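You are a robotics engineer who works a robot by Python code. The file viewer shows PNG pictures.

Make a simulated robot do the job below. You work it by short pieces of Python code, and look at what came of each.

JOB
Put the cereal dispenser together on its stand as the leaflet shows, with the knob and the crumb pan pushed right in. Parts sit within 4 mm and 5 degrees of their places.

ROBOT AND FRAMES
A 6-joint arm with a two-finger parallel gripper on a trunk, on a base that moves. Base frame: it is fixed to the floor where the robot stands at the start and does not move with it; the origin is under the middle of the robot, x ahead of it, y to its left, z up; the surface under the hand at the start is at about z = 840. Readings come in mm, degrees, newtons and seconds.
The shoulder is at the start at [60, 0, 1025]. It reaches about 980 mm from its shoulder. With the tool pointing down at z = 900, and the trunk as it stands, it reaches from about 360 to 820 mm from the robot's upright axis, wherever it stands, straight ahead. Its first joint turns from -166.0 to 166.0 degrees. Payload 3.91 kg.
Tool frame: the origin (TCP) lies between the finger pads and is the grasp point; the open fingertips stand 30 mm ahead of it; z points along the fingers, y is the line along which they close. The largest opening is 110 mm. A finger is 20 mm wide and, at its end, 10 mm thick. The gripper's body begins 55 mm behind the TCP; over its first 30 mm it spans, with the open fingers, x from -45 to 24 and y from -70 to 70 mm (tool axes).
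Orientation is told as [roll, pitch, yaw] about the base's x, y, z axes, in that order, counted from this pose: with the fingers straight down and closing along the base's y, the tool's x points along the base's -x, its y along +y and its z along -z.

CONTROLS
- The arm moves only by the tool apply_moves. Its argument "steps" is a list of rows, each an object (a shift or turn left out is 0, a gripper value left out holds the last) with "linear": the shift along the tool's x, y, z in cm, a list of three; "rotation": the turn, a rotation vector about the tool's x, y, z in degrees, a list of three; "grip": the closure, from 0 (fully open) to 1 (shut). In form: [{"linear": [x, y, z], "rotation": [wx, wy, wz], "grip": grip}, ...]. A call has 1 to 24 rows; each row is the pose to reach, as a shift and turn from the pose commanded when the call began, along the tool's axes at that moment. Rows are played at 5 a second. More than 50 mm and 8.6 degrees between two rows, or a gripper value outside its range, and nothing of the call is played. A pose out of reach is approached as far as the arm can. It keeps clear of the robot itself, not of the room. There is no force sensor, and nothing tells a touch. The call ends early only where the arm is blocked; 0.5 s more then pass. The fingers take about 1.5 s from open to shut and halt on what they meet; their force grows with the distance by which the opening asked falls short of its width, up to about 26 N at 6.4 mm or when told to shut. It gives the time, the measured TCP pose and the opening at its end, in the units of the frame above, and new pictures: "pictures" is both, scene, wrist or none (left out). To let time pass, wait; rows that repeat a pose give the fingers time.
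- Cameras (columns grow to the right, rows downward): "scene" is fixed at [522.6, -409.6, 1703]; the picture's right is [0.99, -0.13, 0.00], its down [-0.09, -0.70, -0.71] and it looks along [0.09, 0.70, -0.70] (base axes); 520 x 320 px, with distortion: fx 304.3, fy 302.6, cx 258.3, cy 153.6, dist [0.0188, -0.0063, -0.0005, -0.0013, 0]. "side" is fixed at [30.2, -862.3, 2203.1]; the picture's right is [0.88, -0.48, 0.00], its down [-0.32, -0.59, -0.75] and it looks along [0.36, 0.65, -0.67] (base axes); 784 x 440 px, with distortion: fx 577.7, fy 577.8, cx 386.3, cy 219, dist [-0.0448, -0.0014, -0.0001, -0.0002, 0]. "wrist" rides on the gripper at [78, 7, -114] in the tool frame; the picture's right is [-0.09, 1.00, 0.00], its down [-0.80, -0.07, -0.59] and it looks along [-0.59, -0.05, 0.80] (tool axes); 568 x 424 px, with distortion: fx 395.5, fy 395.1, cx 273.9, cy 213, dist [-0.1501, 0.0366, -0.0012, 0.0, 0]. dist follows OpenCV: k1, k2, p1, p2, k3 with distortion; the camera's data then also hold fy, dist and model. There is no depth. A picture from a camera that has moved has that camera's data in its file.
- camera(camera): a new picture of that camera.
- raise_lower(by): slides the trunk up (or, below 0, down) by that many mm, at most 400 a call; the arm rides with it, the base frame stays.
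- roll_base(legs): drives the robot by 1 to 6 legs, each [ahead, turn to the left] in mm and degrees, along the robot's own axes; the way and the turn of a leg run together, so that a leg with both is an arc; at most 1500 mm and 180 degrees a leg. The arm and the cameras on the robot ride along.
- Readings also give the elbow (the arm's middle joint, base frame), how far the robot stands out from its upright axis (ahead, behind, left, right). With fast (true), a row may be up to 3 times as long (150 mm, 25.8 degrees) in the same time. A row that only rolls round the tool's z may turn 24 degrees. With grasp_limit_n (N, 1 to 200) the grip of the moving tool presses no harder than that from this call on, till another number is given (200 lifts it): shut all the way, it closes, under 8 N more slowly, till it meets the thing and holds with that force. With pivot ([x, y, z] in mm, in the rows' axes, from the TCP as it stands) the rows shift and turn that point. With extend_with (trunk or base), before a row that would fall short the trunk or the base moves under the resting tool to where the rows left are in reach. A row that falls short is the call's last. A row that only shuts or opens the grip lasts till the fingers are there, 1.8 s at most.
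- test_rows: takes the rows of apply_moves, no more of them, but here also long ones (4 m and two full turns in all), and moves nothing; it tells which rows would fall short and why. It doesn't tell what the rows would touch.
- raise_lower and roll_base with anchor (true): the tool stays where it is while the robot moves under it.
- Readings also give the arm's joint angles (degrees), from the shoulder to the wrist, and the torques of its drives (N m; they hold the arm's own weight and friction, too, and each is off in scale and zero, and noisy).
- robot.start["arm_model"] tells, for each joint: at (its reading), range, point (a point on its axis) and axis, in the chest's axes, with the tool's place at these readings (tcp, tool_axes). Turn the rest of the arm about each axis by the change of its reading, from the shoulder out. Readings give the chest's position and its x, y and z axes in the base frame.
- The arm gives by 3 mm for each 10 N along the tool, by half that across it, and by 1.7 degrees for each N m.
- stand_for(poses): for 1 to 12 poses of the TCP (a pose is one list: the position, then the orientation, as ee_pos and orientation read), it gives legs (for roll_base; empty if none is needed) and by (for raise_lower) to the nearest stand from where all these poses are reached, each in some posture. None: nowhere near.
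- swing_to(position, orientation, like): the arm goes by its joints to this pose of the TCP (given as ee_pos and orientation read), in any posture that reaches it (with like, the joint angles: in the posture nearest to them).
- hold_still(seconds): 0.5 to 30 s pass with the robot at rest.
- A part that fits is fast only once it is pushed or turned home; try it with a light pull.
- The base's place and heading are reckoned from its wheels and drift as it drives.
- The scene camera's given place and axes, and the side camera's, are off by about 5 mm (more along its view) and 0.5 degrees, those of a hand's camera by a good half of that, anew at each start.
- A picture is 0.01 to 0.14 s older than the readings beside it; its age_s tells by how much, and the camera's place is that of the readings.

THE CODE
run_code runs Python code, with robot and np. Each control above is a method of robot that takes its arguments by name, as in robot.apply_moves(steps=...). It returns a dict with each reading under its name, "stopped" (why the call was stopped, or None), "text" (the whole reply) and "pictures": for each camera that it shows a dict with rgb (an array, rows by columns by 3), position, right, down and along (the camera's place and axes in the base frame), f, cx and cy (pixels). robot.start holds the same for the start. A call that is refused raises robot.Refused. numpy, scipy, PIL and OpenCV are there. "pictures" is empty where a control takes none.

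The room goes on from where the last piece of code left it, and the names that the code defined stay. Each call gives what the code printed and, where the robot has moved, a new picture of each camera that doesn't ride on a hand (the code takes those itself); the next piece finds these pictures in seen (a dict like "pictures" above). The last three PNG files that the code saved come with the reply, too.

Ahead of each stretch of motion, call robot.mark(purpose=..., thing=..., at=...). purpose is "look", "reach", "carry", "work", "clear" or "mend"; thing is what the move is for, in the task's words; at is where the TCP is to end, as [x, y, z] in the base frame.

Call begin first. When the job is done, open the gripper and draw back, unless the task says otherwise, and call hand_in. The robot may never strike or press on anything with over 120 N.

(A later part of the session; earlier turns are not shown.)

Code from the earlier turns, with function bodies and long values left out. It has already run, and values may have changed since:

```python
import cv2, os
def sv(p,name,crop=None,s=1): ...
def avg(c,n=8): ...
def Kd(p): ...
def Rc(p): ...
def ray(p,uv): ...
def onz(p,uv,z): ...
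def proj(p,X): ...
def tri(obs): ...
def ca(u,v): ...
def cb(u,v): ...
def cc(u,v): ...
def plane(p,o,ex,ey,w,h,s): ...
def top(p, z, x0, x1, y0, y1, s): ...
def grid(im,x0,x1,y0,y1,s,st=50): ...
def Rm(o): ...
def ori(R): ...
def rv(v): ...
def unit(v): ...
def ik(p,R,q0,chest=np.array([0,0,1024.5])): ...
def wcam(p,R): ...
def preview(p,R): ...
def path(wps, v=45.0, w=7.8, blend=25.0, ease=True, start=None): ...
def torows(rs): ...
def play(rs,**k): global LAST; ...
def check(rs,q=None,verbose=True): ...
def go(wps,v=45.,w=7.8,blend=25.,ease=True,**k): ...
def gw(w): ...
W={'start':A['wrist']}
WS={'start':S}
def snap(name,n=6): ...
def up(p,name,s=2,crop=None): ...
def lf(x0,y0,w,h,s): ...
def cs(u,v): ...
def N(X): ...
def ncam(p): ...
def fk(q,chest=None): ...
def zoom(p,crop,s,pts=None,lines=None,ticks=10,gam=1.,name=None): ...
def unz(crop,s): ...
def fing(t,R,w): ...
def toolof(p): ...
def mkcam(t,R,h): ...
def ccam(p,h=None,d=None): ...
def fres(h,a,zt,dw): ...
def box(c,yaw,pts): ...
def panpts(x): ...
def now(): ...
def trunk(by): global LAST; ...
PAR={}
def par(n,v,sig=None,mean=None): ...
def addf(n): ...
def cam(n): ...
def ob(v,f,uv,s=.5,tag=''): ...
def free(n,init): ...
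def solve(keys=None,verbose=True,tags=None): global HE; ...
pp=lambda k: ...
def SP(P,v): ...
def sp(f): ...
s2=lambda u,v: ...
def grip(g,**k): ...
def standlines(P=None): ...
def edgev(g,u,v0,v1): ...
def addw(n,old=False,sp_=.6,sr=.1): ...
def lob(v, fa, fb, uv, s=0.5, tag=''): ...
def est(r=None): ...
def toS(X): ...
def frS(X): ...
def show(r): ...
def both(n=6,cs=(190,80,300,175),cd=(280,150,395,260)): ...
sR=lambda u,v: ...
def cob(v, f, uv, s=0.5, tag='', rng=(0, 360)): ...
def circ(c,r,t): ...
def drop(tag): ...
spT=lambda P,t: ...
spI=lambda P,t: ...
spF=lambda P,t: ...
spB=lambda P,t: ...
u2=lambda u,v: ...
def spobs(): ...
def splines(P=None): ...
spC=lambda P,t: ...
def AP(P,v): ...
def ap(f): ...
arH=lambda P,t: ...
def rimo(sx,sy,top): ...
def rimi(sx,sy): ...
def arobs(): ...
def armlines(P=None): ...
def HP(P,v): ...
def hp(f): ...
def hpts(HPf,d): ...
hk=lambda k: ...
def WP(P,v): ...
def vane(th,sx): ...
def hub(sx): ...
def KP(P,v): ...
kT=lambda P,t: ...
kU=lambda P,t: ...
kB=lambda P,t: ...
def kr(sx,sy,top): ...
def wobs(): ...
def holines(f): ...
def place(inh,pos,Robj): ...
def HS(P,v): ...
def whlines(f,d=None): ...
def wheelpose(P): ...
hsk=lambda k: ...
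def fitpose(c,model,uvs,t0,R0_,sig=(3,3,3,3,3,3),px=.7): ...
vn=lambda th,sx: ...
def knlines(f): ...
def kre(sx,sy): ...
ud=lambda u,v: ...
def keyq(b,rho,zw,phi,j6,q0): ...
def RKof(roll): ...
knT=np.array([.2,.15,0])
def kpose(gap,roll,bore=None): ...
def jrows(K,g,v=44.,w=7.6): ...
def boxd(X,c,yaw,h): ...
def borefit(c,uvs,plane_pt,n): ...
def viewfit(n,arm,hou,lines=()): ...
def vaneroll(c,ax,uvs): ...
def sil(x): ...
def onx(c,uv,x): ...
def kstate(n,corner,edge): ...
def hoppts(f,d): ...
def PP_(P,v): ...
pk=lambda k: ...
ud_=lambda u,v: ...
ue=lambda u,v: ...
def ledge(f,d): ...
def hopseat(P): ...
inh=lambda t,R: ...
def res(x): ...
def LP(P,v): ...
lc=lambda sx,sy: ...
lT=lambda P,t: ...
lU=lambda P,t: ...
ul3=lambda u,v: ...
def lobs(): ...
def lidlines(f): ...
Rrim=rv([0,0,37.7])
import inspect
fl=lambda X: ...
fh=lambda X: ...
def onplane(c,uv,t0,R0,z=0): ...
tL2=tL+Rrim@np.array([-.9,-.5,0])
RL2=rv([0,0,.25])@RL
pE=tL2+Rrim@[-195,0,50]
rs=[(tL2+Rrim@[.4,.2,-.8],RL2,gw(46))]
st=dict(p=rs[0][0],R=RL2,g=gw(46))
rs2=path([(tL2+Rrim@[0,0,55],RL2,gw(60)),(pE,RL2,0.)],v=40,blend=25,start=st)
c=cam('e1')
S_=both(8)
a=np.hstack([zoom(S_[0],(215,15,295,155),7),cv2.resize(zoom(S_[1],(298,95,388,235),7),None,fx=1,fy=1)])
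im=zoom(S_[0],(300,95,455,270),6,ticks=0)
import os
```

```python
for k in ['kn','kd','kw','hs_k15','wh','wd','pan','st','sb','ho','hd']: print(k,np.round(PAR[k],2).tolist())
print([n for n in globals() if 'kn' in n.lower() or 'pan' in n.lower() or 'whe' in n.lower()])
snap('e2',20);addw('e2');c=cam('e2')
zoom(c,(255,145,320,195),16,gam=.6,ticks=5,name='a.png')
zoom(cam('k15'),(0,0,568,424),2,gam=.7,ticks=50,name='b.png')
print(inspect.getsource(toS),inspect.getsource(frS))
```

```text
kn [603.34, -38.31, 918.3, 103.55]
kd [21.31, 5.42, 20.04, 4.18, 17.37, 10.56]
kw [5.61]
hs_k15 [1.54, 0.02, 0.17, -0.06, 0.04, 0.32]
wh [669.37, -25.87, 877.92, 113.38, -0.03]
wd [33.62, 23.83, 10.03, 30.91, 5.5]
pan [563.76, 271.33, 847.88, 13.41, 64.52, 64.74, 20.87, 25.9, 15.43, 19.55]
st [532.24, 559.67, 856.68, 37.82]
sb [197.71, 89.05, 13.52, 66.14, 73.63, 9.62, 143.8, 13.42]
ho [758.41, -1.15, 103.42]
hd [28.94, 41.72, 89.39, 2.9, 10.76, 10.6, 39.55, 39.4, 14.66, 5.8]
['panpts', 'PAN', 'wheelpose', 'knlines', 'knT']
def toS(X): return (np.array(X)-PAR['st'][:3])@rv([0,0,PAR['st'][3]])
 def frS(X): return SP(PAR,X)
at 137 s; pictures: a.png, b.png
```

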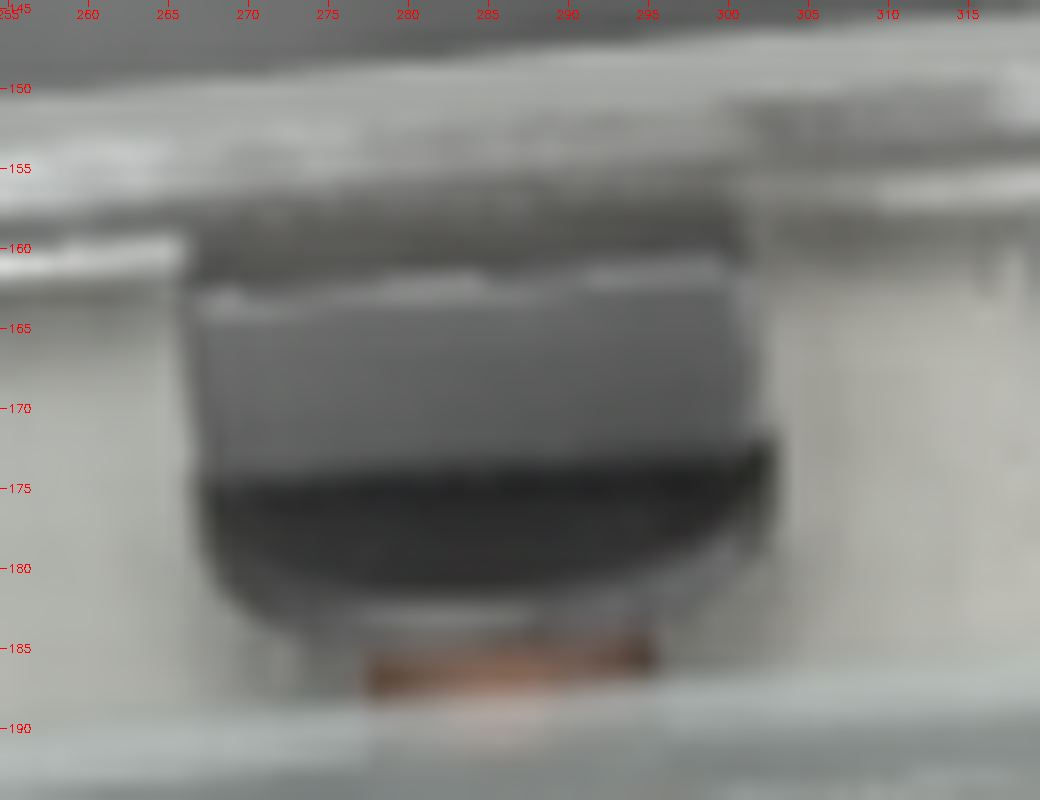

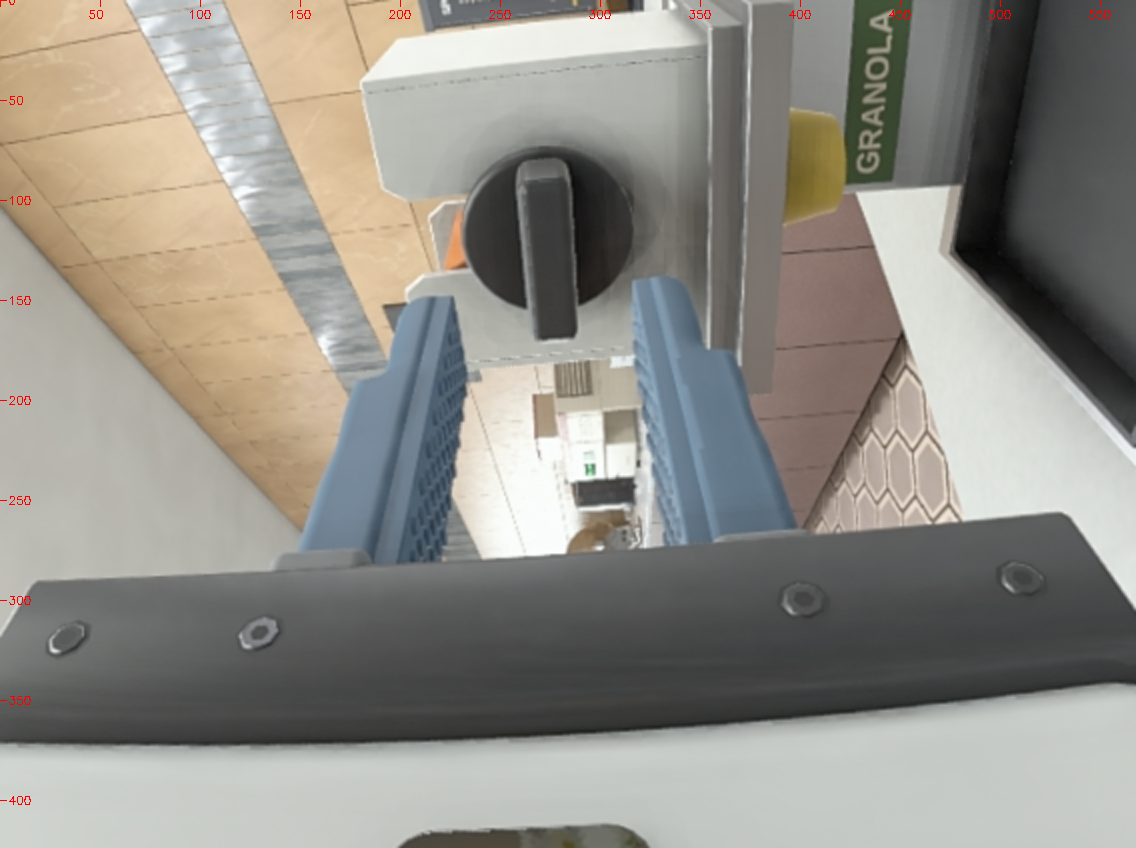

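```python
g=c['rgb'].astype(float).mean(2)
def edge(us,v0,slope,hw=2.5,sign=1):
    out=[]
    for u in us:
        vc=v0+slope*(u-us[0]);vs=np.arange(int(round(vc-hw)),int(round(vc+hw))+1)
        d=np.clip(sign*np.diff(g[vs,u]),0,None)**2;out.append((u,((vs[:-1]+.5)*d).sum()/d.sum()))
    return np.array(out)
RS=rv([0,0,PAR['st'][3]]);t0=PAR['st'][:3]
def onx(uv,x):
    d=np.array(ray(c,np.array(uv,float))).reshape(-1,3)[-1]@RS;o=toS(c['position']);return o+d*(x-o[0])/d[0]
for nm,e,x in [('ridge/disc',edge(np.arange(270,299),174.1,-.065,sign=-1),44.),('arm front',edge(np.arange(250,320),151.2,-.075,sign=1),36.),('hopper collar',edge(np.arange(252,322),190.5,-.075,sign=1),45.)]:
    P=np.array([onx(uv,x) for uv in e]);k=np.polyfit(P[:,1],P[:,2],1)
    print(nm,'img slope',np.degrees(np.arctan(np.polyfit(e[:,0],e[:,1],1)[0])).round(2),'roll',np.degrees(np.arctan(k[0])).round(2),'z',k[1].round(1))
S_=both(16)
sv(np.hstack([zoom(S_[0],(228,72,272,116),13,gam=.7),zoom(S_[1],(316,148,360,192),13,gam=.7)]),'a.png')
im=zoom(cam('k15'),(170,0,430,220),4,gam=.7,ticks=0);sv(np.ascontiguousarray(np.rot90(im,-1)),'b.png')
```

```text
ridge/disc img slope -2.96 roll 3.18 z 179.0
arm front img slope -5.07 roll -0.73 z 129.9
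hopper collar img slope -4.47 roll 0.04 z 209.0
at 137 s; pictures: a.png, b.png
```

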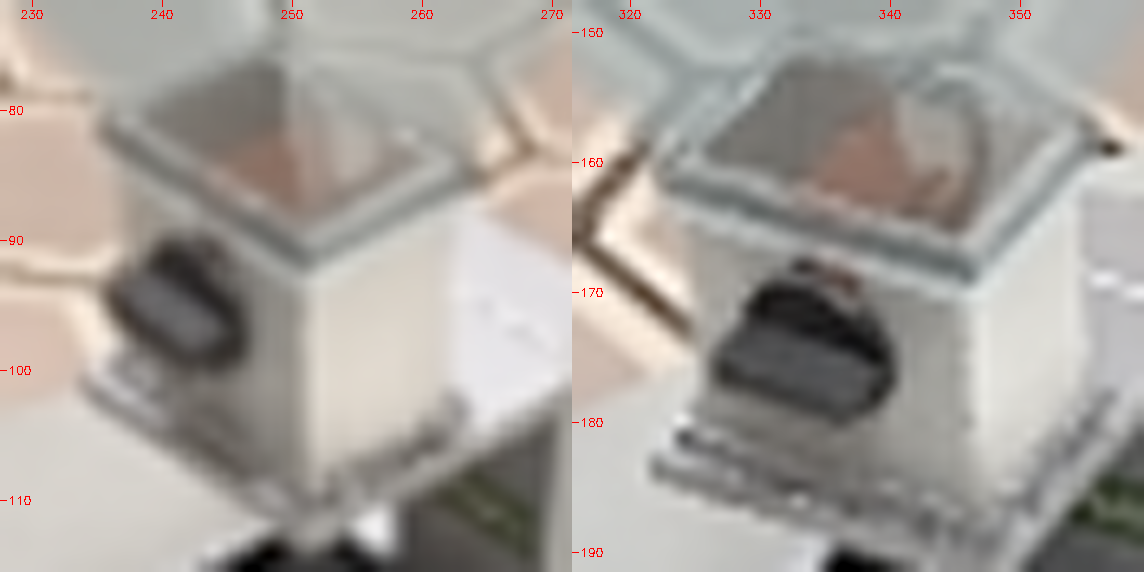

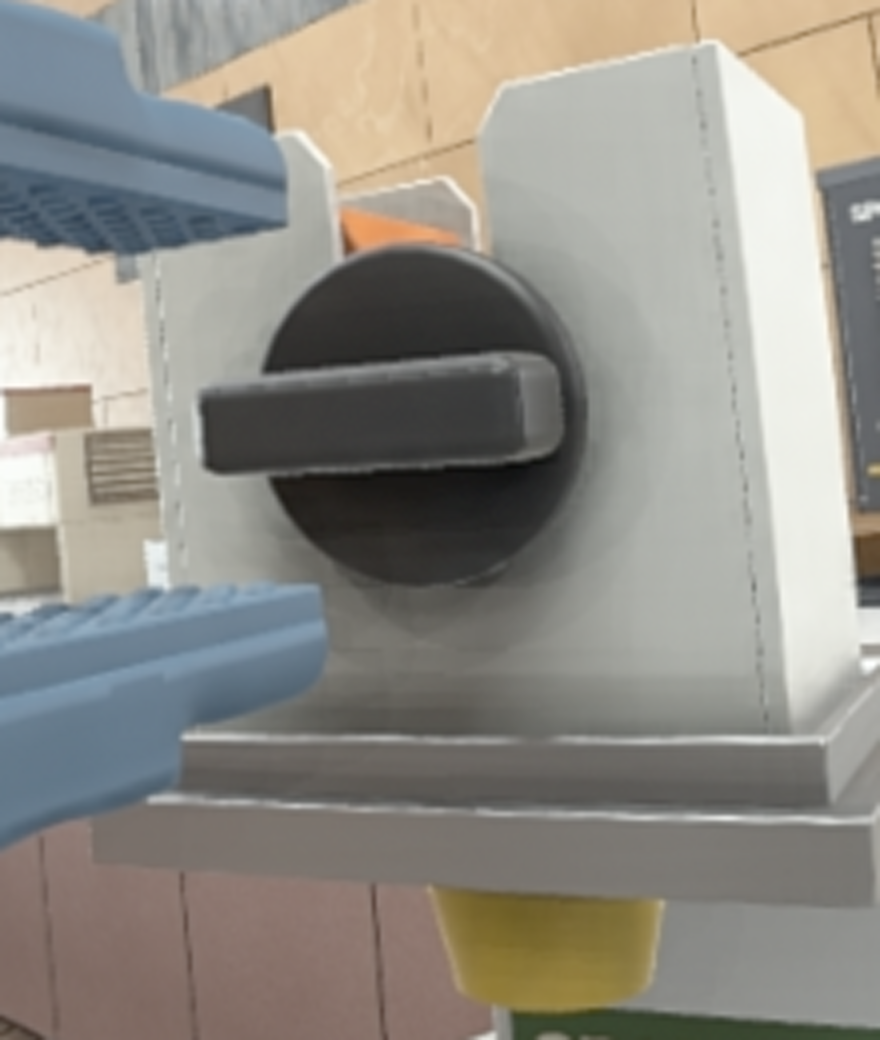

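```python
for nm,e,x in [('ridge front edge',edge(np.arange(268,300),162.5,-.066,hw=2.5,sign=1),24.)]:
    P=np.array([onx(uv,x) for uv in e]);k=np.polyfit(P[:,1],P[:,2],1)
    print(nm,'img slope',np.degrees(np.arctan(np.polyfit(e[:,0],e[:,1],1)[0])).round(2),'roll',np.degrees(np.arctan(k[0])).round(2),'z',k[1].round(1))
e=edge(np.arange(270,299),174.1,-.065,sign=-1);print(np.round(e[:,1],2).tolist())
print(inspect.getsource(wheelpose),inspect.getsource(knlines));print(knT)
im=zoom(c,(255,185,320,245),16,gam=.9,ticks=5,name='a.png')
ims=[]
for n in ['b7','b8','b9','b10']:
    try:
        cc=cam(n);uv=proj(cc,np.array([frS([79,0,175])]))[0];print(n,uv,toS(cc['position']),WS[n].get('time'))
    except Exception as ex: print(n,ex)
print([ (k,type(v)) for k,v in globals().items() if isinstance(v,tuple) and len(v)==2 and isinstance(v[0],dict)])
```

```text
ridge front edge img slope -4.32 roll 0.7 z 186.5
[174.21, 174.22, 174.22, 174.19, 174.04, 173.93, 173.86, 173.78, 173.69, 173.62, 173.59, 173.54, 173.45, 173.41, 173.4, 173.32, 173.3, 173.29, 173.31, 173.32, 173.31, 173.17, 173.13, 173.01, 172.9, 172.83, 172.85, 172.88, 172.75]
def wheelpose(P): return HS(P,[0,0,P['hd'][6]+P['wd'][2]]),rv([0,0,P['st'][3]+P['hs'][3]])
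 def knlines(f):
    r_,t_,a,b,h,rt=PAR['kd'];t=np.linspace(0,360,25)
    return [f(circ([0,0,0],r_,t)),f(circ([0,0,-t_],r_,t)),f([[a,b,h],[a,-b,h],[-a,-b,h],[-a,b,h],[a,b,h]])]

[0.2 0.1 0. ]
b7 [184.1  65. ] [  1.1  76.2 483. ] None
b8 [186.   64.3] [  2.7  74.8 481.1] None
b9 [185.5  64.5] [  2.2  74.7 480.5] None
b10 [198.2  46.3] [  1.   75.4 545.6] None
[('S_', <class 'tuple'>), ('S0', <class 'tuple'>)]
at 137 s; pictures: a.png
```

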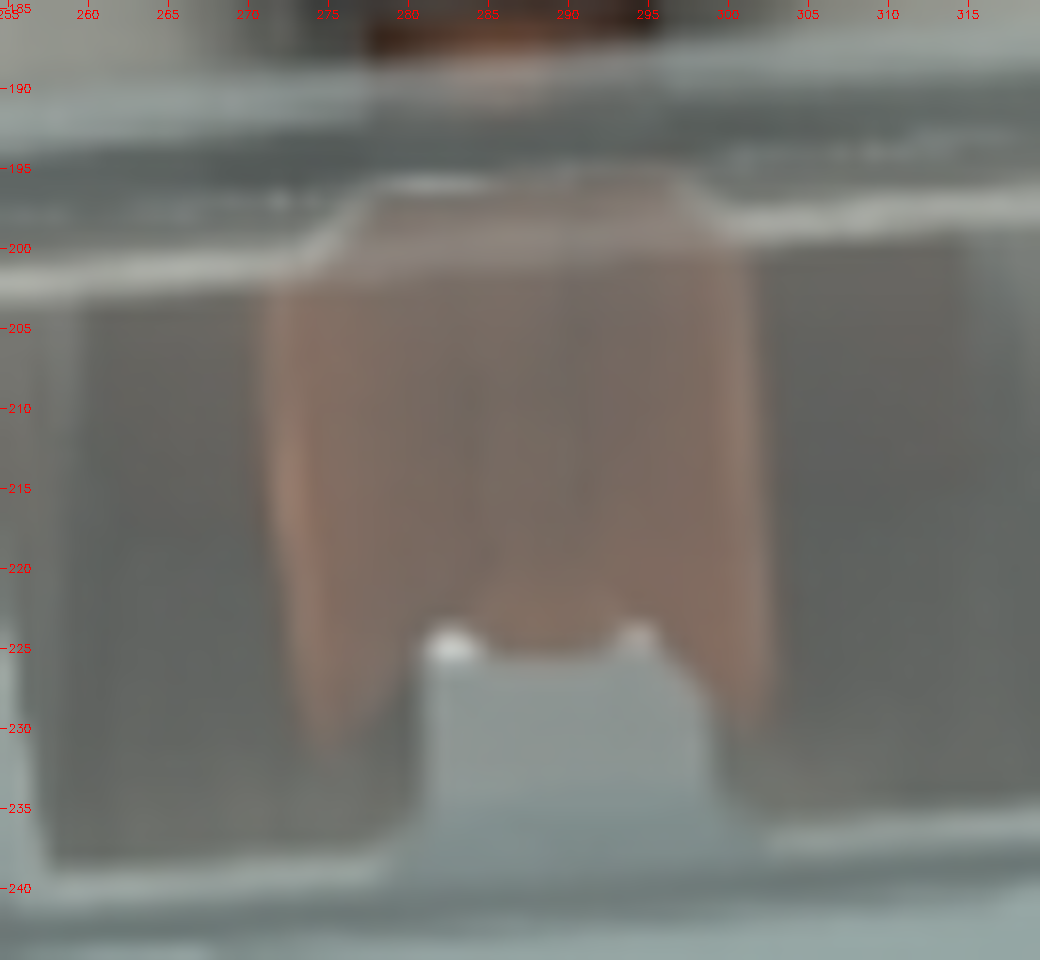

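Request:
hand_in()

```text
Handed in.
```

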